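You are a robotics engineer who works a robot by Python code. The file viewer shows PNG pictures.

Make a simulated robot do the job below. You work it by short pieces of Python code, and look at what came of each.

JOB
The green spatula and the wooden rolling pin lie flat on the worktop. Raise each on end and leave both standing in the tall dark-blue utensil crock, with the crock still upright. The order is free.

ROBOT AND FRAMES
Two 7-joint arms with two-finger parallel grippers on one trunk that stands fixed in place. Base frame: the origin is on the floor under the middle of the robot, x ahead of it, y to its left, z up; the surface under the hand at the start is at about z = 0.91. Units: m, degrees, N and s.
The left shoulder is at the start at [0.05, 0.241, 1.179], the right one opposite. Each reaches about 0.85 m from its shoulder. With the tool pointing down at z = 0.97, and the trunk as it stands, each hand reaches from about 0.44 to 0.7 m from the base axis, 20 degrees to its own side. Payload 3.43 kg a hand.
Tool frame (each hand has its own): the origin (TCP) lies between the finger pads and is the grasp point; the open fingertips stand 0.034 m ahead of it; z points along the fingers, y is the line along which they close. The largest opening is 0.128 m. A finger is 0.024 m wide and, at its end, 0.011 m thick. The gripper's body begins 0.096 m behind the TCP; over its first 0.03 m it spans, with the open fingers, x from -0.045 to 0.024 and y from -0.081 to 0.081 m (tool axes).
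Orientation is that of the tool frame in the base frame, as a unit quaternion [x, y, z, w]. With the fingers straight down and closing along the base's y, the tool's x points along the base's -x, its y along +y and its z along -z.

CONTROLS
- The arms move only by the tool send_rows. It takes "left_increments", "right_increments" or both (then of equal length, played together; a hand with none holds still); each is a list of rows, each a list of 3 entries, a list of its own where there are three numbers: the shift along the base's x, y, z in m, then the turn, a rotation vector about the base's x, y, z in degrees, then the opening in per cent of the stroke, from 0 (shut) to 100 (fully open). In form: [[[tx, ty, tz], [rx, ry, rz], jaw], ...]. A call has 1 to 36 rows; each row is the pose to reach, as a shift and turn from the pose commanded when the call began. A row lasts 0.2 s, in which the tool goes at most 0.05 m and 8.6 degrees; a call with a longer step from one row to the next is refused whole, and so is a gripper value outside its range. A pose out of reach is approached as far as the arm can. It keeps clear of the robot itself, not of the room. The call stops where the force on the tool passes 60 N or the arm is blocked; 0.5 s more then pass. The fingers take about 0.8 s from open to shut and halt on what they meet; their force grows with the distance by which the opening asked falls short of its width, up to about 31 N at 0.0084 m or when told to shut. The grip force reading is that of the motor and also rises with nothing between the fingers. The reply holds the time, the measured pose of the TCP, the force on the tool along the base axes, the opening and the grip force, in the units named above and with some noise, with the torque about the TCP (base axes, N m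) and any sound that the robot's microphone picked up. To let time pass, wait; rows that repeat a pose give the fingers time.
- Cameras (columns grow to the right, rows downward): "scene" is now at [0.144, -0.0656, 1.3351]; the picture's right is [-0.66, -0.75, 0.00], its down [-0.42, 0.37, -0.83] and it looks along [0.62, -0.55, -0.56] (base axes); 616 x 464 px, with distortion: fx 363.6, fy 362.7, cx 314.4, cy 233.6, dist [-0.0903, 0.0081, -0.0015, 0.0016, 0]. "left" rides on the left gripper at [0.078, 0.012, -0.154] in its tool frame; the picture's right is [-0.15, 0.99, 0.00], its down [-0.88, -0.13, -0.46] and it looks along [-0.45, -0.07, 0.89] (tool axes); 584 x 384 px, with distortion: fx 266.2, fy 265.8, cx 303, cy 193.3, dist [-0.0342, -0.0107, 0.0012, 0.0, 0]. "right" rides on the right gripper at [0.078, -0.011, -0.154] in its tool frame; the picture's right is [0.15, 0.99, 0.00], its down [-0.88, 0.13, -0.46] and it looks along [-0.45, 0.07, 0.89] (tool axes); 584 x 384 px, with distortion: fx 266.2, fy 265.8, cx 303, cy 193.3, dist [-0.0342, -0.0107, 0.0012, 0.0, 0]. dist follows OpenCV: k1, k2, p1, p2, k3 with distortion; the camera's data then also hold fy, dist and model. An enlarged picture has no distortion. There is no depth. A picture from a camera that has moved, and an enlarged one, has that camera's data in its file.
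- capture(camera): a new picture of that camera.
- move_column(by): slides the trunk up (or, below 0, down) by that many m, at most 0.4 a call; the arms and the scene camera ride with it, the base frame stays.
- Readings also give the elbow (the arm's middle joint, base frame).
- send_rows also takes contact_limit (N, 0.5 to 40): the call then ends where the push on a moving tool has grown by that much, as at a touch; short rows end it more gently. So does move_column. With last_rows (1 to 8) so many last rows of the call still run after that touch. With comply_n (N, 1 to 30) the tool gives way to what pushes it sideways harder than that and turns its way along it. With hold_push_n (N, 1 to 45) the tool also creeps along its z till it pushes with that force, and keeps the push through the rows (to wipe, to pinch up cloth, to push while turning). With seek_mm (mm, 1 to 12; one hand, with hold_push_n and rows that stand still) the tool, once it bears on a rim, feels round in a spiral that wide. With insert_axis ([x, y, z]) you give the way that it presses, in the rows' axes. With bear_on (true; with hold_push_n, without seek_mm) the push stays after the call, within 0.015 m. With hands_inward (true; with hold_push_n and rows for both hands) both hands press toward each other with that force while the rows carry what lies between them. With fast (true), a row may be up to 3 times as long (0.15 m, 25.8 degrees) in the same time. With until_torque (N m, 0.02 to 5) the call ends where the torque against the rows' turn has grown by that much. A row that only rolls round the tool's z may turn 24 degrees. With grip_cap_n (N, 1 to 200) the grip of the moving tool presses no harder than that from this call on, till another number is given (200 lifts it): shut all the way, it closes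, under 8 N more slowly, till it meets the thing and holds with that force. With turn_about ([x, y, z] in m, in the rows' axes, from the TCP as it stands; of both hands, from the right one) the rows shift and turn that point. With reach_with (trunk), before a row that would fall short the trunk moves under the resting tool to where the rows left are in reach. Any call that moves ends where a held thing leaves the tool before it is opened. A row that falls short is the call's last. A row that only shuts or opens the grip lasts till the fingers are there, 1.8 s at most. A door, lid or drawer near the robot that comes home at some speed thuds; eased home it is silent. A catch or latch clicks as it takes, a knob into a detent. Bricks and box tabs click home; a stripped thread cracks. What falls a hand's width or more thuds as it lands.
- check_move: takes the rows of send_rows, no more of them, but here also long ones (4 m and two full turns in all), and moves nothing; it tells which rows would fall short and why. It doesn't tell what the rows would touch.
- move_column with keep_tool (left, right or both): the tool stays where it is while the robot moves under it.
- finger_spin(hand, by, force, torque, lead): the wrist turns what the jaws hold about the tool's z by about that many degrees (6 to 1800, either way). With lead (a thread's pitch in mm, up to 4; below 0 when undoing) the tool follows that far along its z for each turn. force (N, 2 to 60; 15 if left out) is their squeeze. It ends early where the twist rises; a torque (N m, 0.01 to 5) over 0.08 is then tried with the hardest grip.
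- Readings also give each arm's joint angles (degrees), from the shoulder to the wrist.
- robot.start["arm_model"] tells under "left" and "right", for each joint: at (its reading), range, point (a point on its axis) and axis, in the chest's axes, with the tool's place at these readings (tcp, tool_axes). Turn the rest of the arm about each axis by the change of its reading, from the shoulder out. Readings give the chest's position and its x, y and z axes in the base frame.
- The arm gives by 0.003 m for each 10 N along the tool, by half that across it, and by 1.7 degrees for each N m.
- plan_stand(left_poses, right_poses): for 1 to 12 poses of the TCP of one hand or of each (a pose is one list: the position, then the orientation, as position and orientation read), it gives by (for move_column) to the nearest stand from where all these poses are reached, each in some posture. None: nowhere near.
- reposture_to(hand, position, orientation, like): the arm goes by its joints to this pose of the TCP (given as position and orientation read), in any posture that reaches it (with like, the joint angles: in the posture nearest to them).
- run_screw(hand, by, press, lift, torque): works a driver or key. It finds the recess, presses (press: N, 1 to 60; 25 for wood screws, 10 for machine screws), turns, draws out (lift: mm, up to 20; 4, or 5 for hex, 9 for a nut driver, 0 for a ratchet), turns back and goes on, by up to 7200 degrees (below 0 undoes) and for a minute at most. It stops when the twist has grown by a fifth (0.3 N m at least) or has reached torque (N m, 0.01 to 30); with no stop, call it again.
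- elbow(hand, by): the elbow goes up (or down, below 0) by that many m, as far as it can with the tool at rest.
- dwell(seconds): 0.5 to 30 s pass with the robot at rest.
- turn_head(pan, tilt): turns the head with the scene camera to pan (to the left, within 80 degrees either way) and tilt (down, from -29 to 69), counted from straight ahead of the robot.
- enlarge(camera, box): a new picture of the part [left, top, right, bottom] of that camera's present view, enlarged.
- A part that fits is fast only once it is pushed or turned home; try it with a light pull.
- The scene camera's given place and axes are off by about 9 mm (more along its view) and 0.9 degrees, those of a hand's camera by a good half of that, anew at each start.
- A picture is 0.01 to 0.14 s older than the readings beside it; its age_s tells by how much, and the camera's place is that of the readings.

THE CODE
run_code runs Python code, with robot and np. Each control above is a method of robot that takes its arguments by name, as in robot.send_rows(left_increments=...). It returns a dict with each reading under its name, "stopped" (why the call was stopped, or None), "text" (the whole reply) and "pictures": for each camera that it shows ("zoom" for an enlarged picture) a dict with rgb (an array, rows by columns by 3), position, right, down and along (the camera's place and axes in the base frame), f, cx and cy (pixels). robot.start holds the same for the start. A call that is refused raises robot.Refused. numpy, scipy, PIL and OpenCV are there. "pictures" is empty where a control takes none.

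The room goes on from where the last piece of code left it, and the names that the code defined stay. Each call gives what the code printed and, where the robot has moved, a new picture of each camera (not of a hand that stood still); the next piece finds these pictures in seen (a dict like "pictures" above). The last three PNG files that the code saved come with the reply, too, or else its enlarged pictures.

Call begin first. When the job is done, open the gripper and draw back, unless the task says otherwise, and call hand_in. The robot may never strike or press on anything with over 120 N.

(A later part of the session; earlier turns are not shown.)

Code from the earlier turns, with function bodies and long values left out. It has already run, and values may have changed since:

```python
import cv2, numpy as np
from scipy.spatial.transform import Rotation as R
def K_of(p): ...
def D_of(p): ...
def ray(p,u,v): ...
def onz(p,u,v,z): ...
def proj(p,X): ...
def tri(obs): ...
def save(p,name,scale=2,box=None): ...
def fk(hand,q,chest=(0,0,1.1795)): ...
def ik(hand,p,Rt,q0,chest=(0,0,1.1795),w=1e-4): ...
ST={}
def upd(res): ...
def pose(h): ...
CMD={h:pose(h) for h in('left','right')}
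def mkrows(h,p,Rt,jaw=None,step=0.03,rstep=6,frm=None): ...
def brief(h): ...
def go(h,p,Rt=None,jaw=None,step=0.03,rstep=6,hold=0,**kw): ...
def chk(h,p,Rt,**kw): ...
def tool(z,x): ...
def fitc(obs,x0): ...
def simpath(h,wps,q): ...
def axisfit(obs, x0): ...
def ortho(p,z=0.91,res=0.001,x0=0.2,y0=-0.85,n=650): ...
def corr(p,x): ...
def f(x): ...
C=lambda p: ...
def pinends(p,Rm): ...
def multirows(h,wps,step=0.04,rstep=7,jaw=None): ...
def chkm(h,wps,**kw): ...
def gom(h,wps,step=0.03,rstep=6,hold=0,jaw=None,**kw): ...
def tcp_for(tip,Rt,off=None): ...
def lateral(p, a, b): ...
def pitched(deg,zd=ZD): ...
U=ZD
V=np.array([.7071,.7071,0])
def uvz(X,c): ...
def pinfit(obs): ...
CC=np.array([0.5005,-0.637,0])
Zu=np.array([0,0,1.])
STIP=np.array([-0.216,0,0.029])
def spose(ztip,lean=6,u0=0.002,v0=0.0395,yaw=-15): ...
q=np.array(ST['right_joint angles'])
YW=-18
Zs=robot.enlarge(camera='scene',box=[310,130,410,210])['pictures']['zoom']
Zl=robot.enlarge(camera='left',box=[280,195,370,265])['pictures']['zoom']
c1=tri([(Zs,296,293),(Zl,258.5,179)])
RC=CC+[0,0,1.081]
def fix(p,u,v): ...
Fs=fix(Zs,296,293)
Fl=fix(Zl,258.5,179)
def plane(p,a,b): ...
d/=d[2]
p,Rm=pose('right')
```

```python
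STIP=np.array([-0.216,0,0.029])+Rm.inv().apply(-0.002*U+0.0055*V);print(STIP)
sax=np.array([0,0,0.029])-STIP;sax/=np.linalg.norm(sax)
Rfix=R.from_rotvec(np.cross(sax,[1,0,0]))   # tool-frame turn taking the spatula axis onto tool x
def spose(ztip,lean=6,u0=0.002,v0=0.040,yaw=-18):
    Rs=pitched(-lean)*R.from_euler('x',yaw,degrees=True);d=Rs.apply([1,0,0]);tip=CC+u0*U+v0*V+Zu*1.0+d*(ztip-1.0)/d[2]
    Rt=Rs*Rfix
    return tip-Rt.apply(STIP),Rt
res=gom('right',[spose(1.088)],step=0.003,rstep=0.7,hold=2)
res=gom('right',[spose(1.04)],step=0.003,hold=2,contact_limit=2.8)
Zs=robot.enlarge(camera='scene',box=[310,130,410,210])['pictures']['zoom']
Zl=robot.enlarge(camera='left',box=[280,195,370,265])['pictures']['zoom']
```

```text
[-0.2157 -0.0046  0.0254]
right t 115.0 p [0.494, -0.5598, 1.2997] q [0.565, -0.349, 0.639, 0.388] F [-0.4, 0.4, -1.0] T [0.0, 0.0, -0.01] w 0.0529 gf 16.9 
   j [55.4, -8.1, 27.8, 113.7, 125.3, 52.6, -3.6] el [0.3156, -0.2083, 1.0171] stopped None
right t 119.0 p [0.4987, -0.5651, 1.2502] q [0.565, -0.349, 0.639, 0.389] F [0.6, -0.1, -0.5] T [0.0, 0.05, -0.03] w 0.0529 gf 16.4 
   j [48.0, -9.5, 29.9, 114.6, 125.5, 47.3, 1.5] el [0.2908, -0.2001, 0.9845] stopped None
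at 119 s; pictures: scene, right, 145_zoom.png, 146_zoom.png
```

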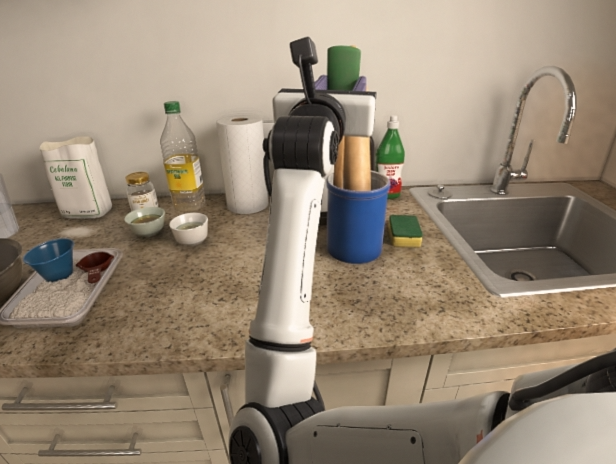

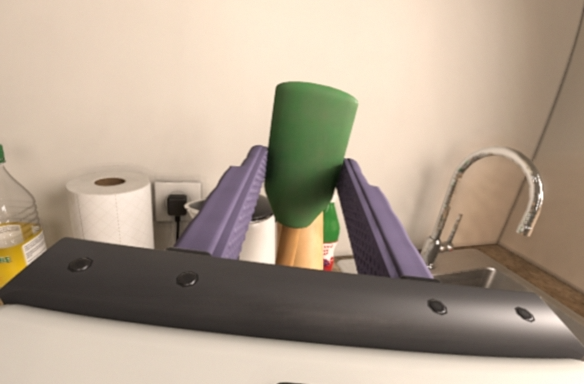

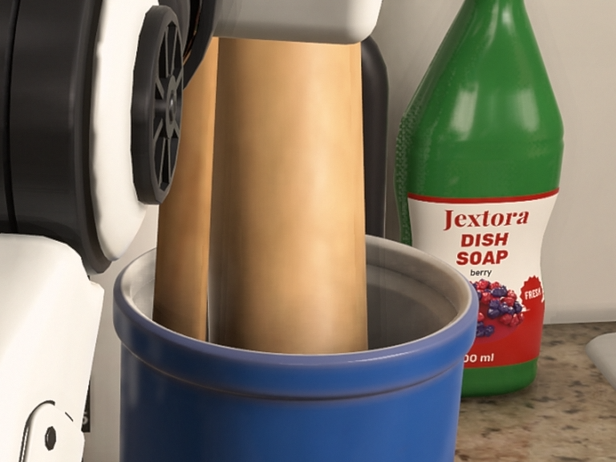

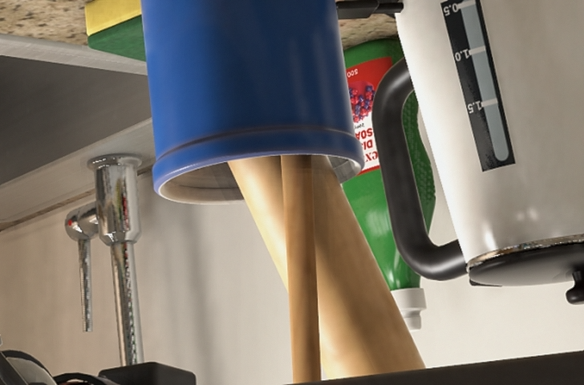

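```python
res=gom('right',[spose(0.975)],step=0.003,hold=3,contact_limit=2.8)
if not res['stopped']:
    res=gom('right',[spose(0.935)],step=0.003,hold=3,contact_limit=2.8)
Zs=robot.enlarge(camera='scene',box=[290,90,430,270])['pictures']['zoom']
Zl=robot.enlarge(camera='left',box=[270,165,370,265])['pictures']['zoom']
```

```text
right t 124.2 p [0.5034, -0.5699, 1.1853] q [0.565, -0.348, 0.639, 0.388] F [-0.3, -0.3, -1.0] T [0.05, 0.01, 0.02] w 0.0529 gf 15.9 
   j [37.9, -9.3, 30.8, 113.7, 123.4, 41.8, 12.5] el [0.2518, -0.2019, 0.9479] stopped None
right t 127.8 p [0.5053, -0.5713, 1.1451] q [0.565, -0.349, 0.639, 0.389] F [-0.6, 0.5, -0.8] T [0.01, -0.01, -0.01] w 0.0529 gf 16.2 
   j [33.5, -10.9, 32.8, 111.9, 120.3, 36.6, 18.9] el [0.2301, -0.1942, 0.9331] stopped None
at 128 s; pictures: scene, right, 152_zoom.png, 153_zoom.png
```

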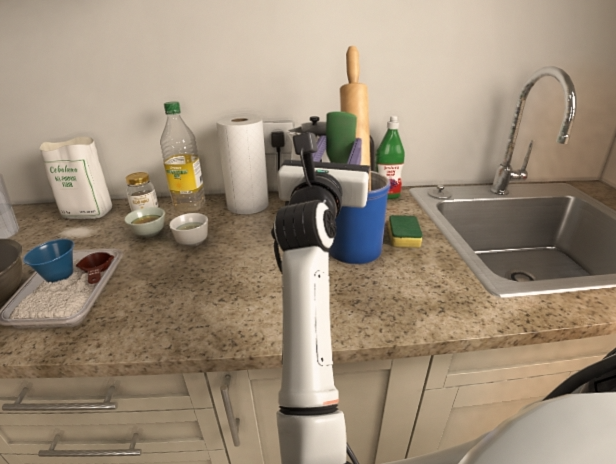

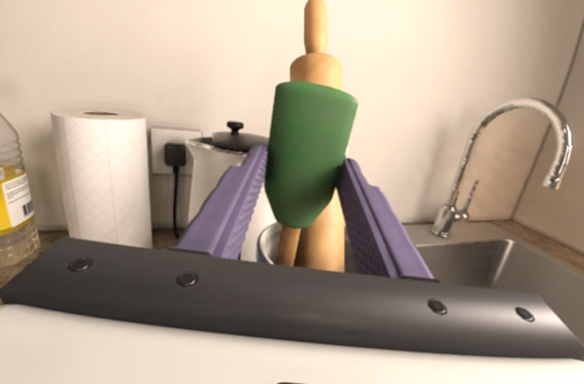

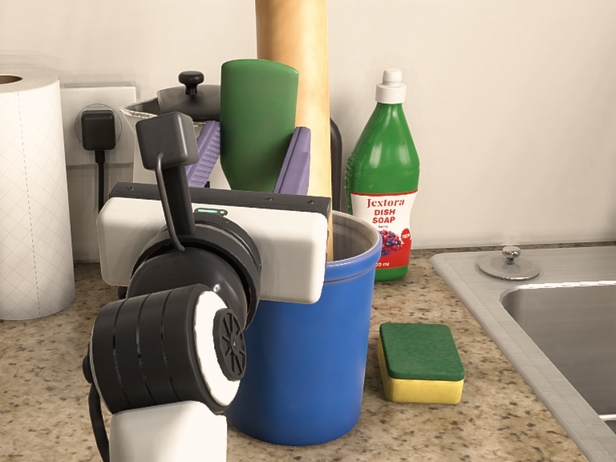

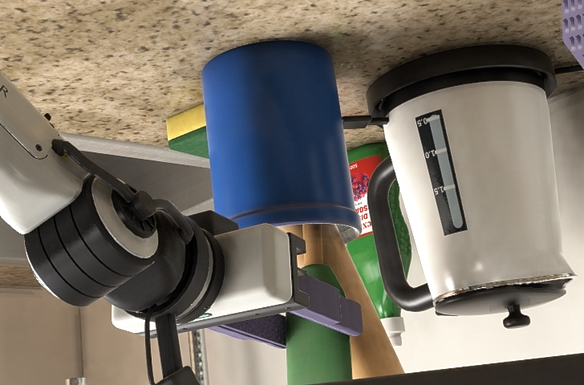

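```python
res=gom('right',[spose(0.932,lean=12,u0=0.001,v0=0.039)],step=0.002,rstep=0.5,hold=2,contact_limit=2.8)
if res and not res['stopped']:
    res=gom('right',[spose(0.910,lean=12,u0=0.001,v0=0.039)],step=0.0008,contact_limit=2.6)
upd(robot.dwell(seconds=1));brief('right');p,Rm=pose('right');print(uvz(p+Rm.apply(STIP),CC))
Zl=robot.enlarge(camera='left',box=[270,165,370,265])['pictures']['zoom']
```

```text
right t 130.8 p [0.495, -0.5619, 1.1366] q [0.526, -0.339, 0.673, 0.395] F [-0.1, 0.4, -0.5] T [0.01, 0.01, -0.03] w 0.0529 gf 16.6 
   j [27.2, -10.9, 31.3, 112.5, 111.0, 30.7, 33.9] el [0.2049, -0.1911, 0.9137] stopped None
!! time: 137.0
left_position: [0.5187, 0.0413, 1.1996]
left_orientation: [0.659, 0.657, -0.259, 0.259]
left_ft_force: [1.1, 0.0, -0.4]
left_wrist_torque: [0.02, 0.01, -0.03]
left_grip_width: 0.128
left_grip_force: 0.0
left_joint angles: [95.6, 28.3, -60.9, 74.5, 114.2, -88.1, -36.0]
left_elbow: [0.3304, 0.3712, 1.2137]
right_position: [0.4966, -0.5639, 1.1161]
right_orientation: [0.525, -0.339, 0.673, 0.395]
right_ft_force: [-0.7, 0.7, 0.8]
right_wrist_torque: [-0.02, -0.08, -0.03]
right_grip_width: 0.0529
right_grip_force: 16.5
right_joint angles: [24.3, -9.0, 30.2, 110.6, 107.4, 31.2, 41.1]
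right_elbow: [0.1937, -0.2042, 0.9061]
right joints allow a turn about the tool's z of: [50.0, -260.0]
trunk travel left (down, up): [-0.35, 0.051]
chest position: [0.0006, 0.0002, 1.1776]
chest axes: [[1.0, 0.0, 0.0], [0.0, 1.0, -0.0001], [0.0, 0.0001, 1.0]]
head pan, tilt: [-50.0, 29.9]
stopped in row 28 (right hand): the force on the tool changed by as much as was asked; the commanded pose now lies on the row's line, as far along as the tool got
right t 137.0 p [0.4966, -0.5639, 1.1161] q [0.525, -0.339, 0.673, 0.395] F [-0.7, 0.7, 0.8] T [-0.02, -0.08, -0.03] w 0.0529 gf 16.5 
   j [24.3, -9.0, 30.2, 110.6, 107.4, 31.2, 41.1] el [0.1937, -0.2042, 0.9061] stopped stopped in row 28 (right hand): the force on the tool changed by as much as was asked; the commanded pose now lies on the row's line, as far along as the tool got
right t 138.0 p [0.4967, -0.5638, 1.1161] q [0.525, -0.339, 0.674, 0.395] F [0.7, 0.0, 0.5] T [0.01, -0.09, 0.02] w 0.0529 gf 16.3 
   j [24.3, -9.1, 30.2, 110.6, 107.4, 31.2, 41.1] el [0.1937, -0.2042, 0.9061] stopped None
[0.0184 0.0398 0.9116]
at 138 s; pictures: scene, right, 160_zoom.png
```

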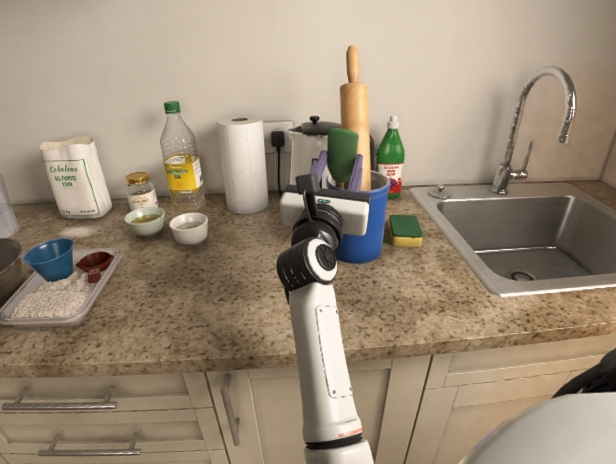

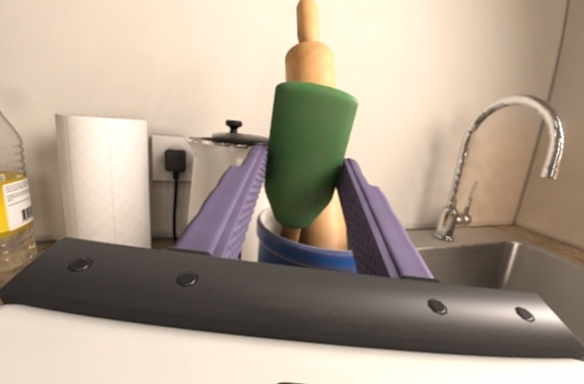

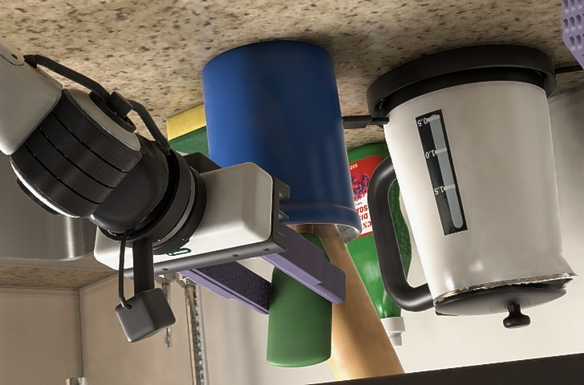

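```python
p,Rm=CMD['right']
res=go('right',p,Rm,jaw=46,hold=4)
upd(robot.dwell(seconds=1.5))
res=go('right',p,Rm,jaw=60,hold=3)
upd(robot.dwell(seconds=1.5));brief('right')
Zl=robot.enlarge(camera='left',box=[270,165,370,265])['pictures']['zoom']
```

```text
right t 139.5 p [0.4965, -0.5639, 1.1162] q [0.525, -0.34, 0.673, 0.396] F [-1.0, 0.0, 0.8] T [0.01, 0.01, -0.01] w 0.0584 gf 0.2 
   j [24.3, -9.1, 30.2, 110.6, 107.4, 31.2, 41.1] el [0.1937, -0.2042, 0.9061] stopped None
right t 142.4 p [0.4965, -0.5639, 1.1162] q [0.525, -0.339, 0.674, 0.395] F [0.0, 0.3, -0.8] T [-0.01, 0.02, 0.01] w 0.0769 gf 0.5 
   j [24.3, -9.1, 30.2, 110.6, 107.4, 31.2, 41.1] el [0.1937, -0.2042, 0.9061] stopped None
right t 143.9 p [0.4965, -0.5639, 1.1162] q [0.524, -0.339, 0.673, 0.396] F [0.4, -0.3, 0.4] T [0.03, 0.04, -0.02] w 0.0769 gf 0.2 
   j [24.3, -9.1, 30.2, 110.6, 107.4, 31.2, 41.1] el [0.1937, -0.2042, 0.9061] stopped None
at 144 s; pictures: scene, right, 166_zoom.png
```

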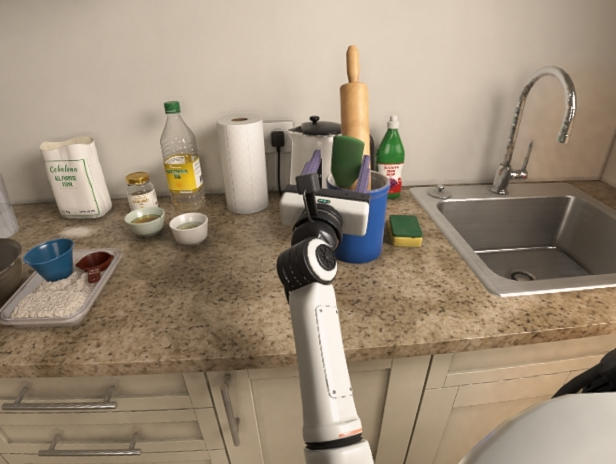

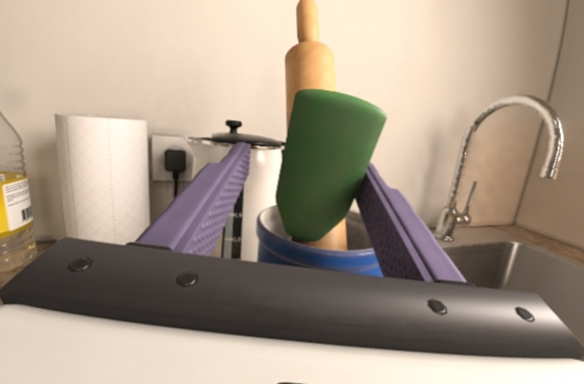

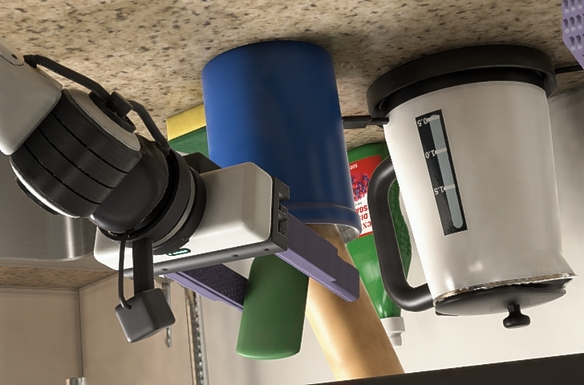

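```python
for j in (70,80,90,100):
    res=go('right',p,Rm,jaw=j,hold=2)
upd(robot.dwell(seconds=1.5));brief('right')
Zl=robot.enlarge(camera='left',box=[270,165,370,265])['pictures']['zoom']
```

```text
right t 144.9 p [0.4965, -0.5639, 1.1162] q [0.525, -0.339, 0.674, 0.395] F [-0.6, -0.1, -0.4] T [0.0, 0.03, 0.03] w 0.0896 gf 0.1 
   j [24.3, -9.1, 30.2, 110.7, 107.4, 31.2, 41.1] el [0.1937, -0.2042, 0.9061] stopped None
right t 146.1 p [0.4964, -0.5639, 1.1162] q [0.525, -0.339, 0.674, 0.395] F [-0.2, -1.0, -0.1] T [0.02, -0.02, 0.01] w 0.1027 gf 0.0 
   j [24.3, -9.1, 30.2, 110.7, 107.4, 31.2, 41.1] el [0.1937, -0.2042, 0.9061] stopped None
right t 147.3 p [0.4964, -0.5639, 1.1162] q [0.525, -0.339, 0.674, 0.395] F [0.4, -0.2, -0.8] T [0.0, 0.0, -0.02] w 0.1148 gf 0.0 
   j [24.3, -9.1, 30.2, 110.7, 107.4, 31.2, 41.1] el [0.1937, -0.2042, 0.9061] stopped None
right t 148.5 p [0.4964, -0.5639, 1.1162] q [0.525, -0.339, 0.674, 0.395] F [-0.2, 1.5, -0.9] T [0.02, -0.01, 0.01] w 0.128 gf 0.1 
   j [24.3, -9.1, 30.2, 110.7, 107.4, 31.2, 41.1] el [0.1937, -0.2042, 0.9061] stopped None
right t 150.0 p [0.4965, -0.5639, 1.1162] q [0.525, -0.339, 0.674, 0.395] F [0.3, -0.1, -0.2] T [-0.01, 0.0, -0.03] w 0.128 gf 0.0 
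   j [24.3, -9.1, 30.2, 110.7, 107.4, 31.2, 41.1] el [0.1937, -0.2042, 0.9061] stopped None
at 150 s; pictures: scene, right, 173_zoom.png
```

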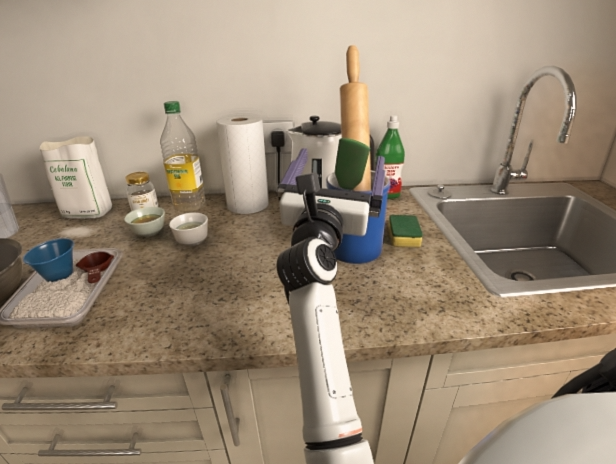

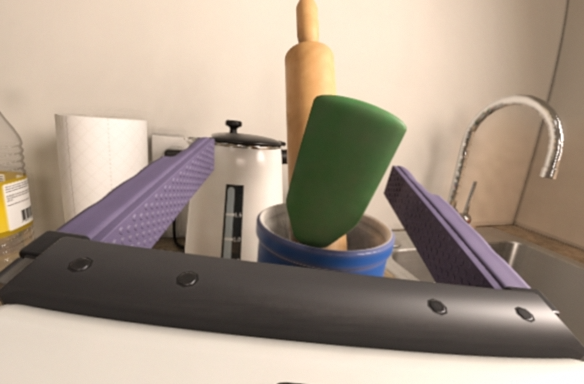

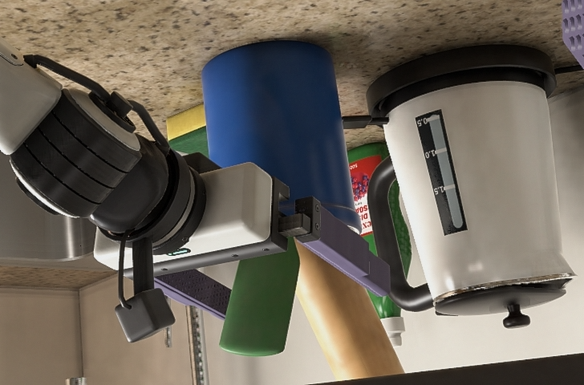

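```python
zh=Rm.apply([0,0,1]);zh[2]=0;zh/=np.linalg.norm(zh);yt=Rm.apply([0,1,0])
Rb=pitched(0,zh)
w1=p-0.04*zh+0.008*yt+[0,0,0.005];w2=p-0.11*zh+0.008*yt+[0,0,0.03]
print(chkm('right',[(w1,Rm),(w2,Rb)],step=0.01,rstep=2))
res=gom('right',[(w1,Rm),(w2,Rb)],step=0.01,rstep=2,hold=2)
```

```text
(13, 'every row is in reach')
right t 153.1 p [0.4405, -0.4697, 1.1465] q [0.602, -0.37, 0.6, 0.374] F [-0.2, 0.3, 0.5] T [0.0, 0.01, -0.03] w 0.128 gf 0.0 
   j [20.7, -9.3, 8.5, 131.6, 114.0, 66.3, 20.2] el [0.1759, -0.1926, 0.9] stopped None
at 153 s; pictures: scene, right
```

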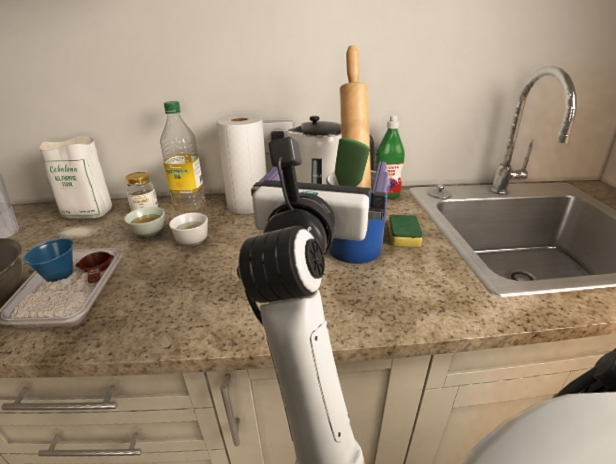

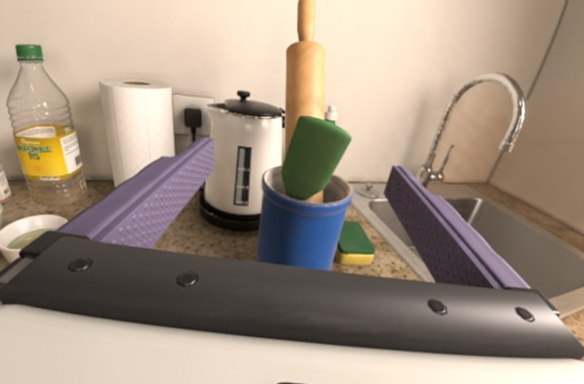

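```python
res=gom('right',[([0.47,-0.44,1.22],pitched(5,zh)),([0.53,-0.38,1.33],pitched(15,zh))],step=0.015,rstep=3,hold=2)
A=robot.enlarge(camera='left',box=[270,165,370,265])['pictures']['zoom']
upd(robot.dwell(seconds=8))
Zl=robot.enlarge(camera='left',box=[270,165,370,265])['pictures']['zoom']
Zs=robot.enlarge(camera='scene',box=[260,30,450,280])['pictures']['zoom']
print(np.abs(cv2.GaussianBlur(A['rgb'].astype(np.float32),(0,0),2)-cv2.GaussianBlur(Zl['rgb'].astype(np.float32),(0,0),2)).max())
```

```text
right t 156.8 p [0.5312, -0.3809, 1.3315] q [0.674, -0.417, 0.517, 0.324] F [-0.6, 0.5, 0.4] T [0.0, -0.04, 0.01] w 0.128 gf 0.0 
   j [72.1, -13.8, 1.2, 95.2, 105.0, 96.6, 10.4] el [0.3408, -0.1682, 1.1049] stopped None
36.941177
at 165 s; pictures: scene, right, 181_zoom.png, 183_zoom.png, 184_zoom.png
```

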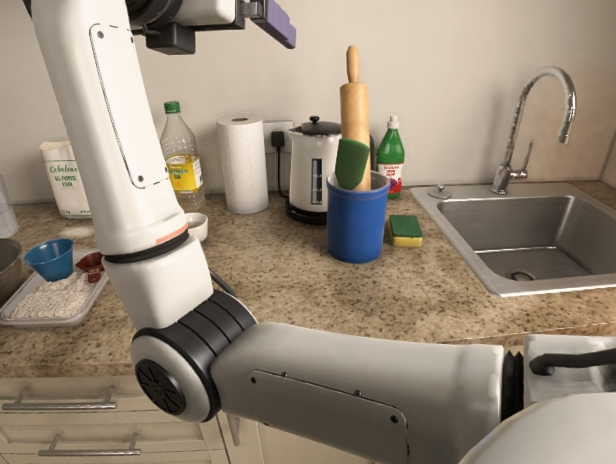

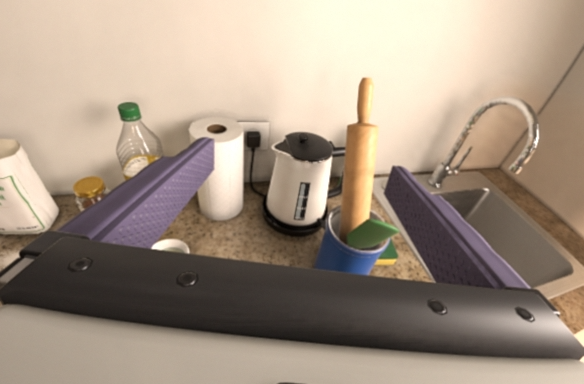

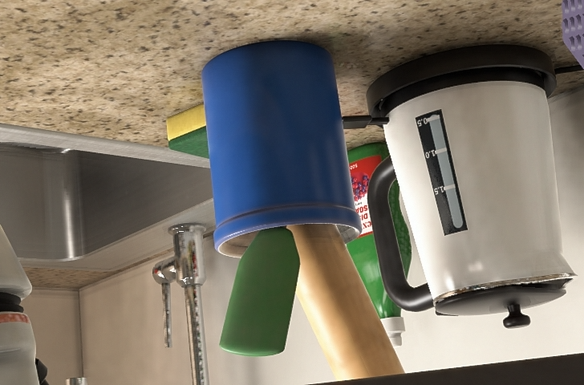

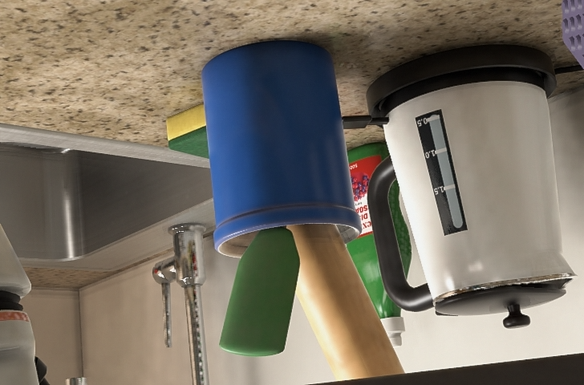

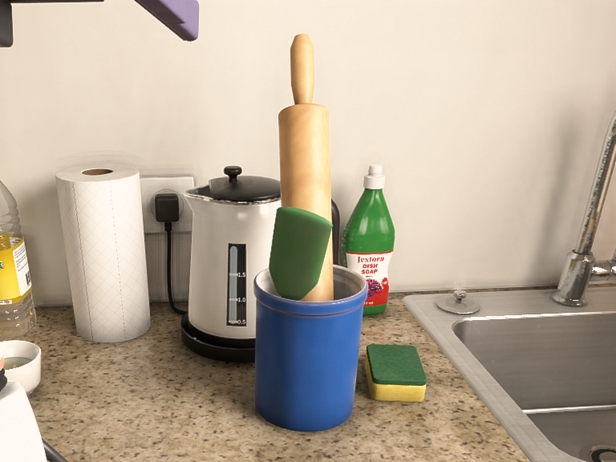

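Request:
hand_in()

```text
Handed in.
```

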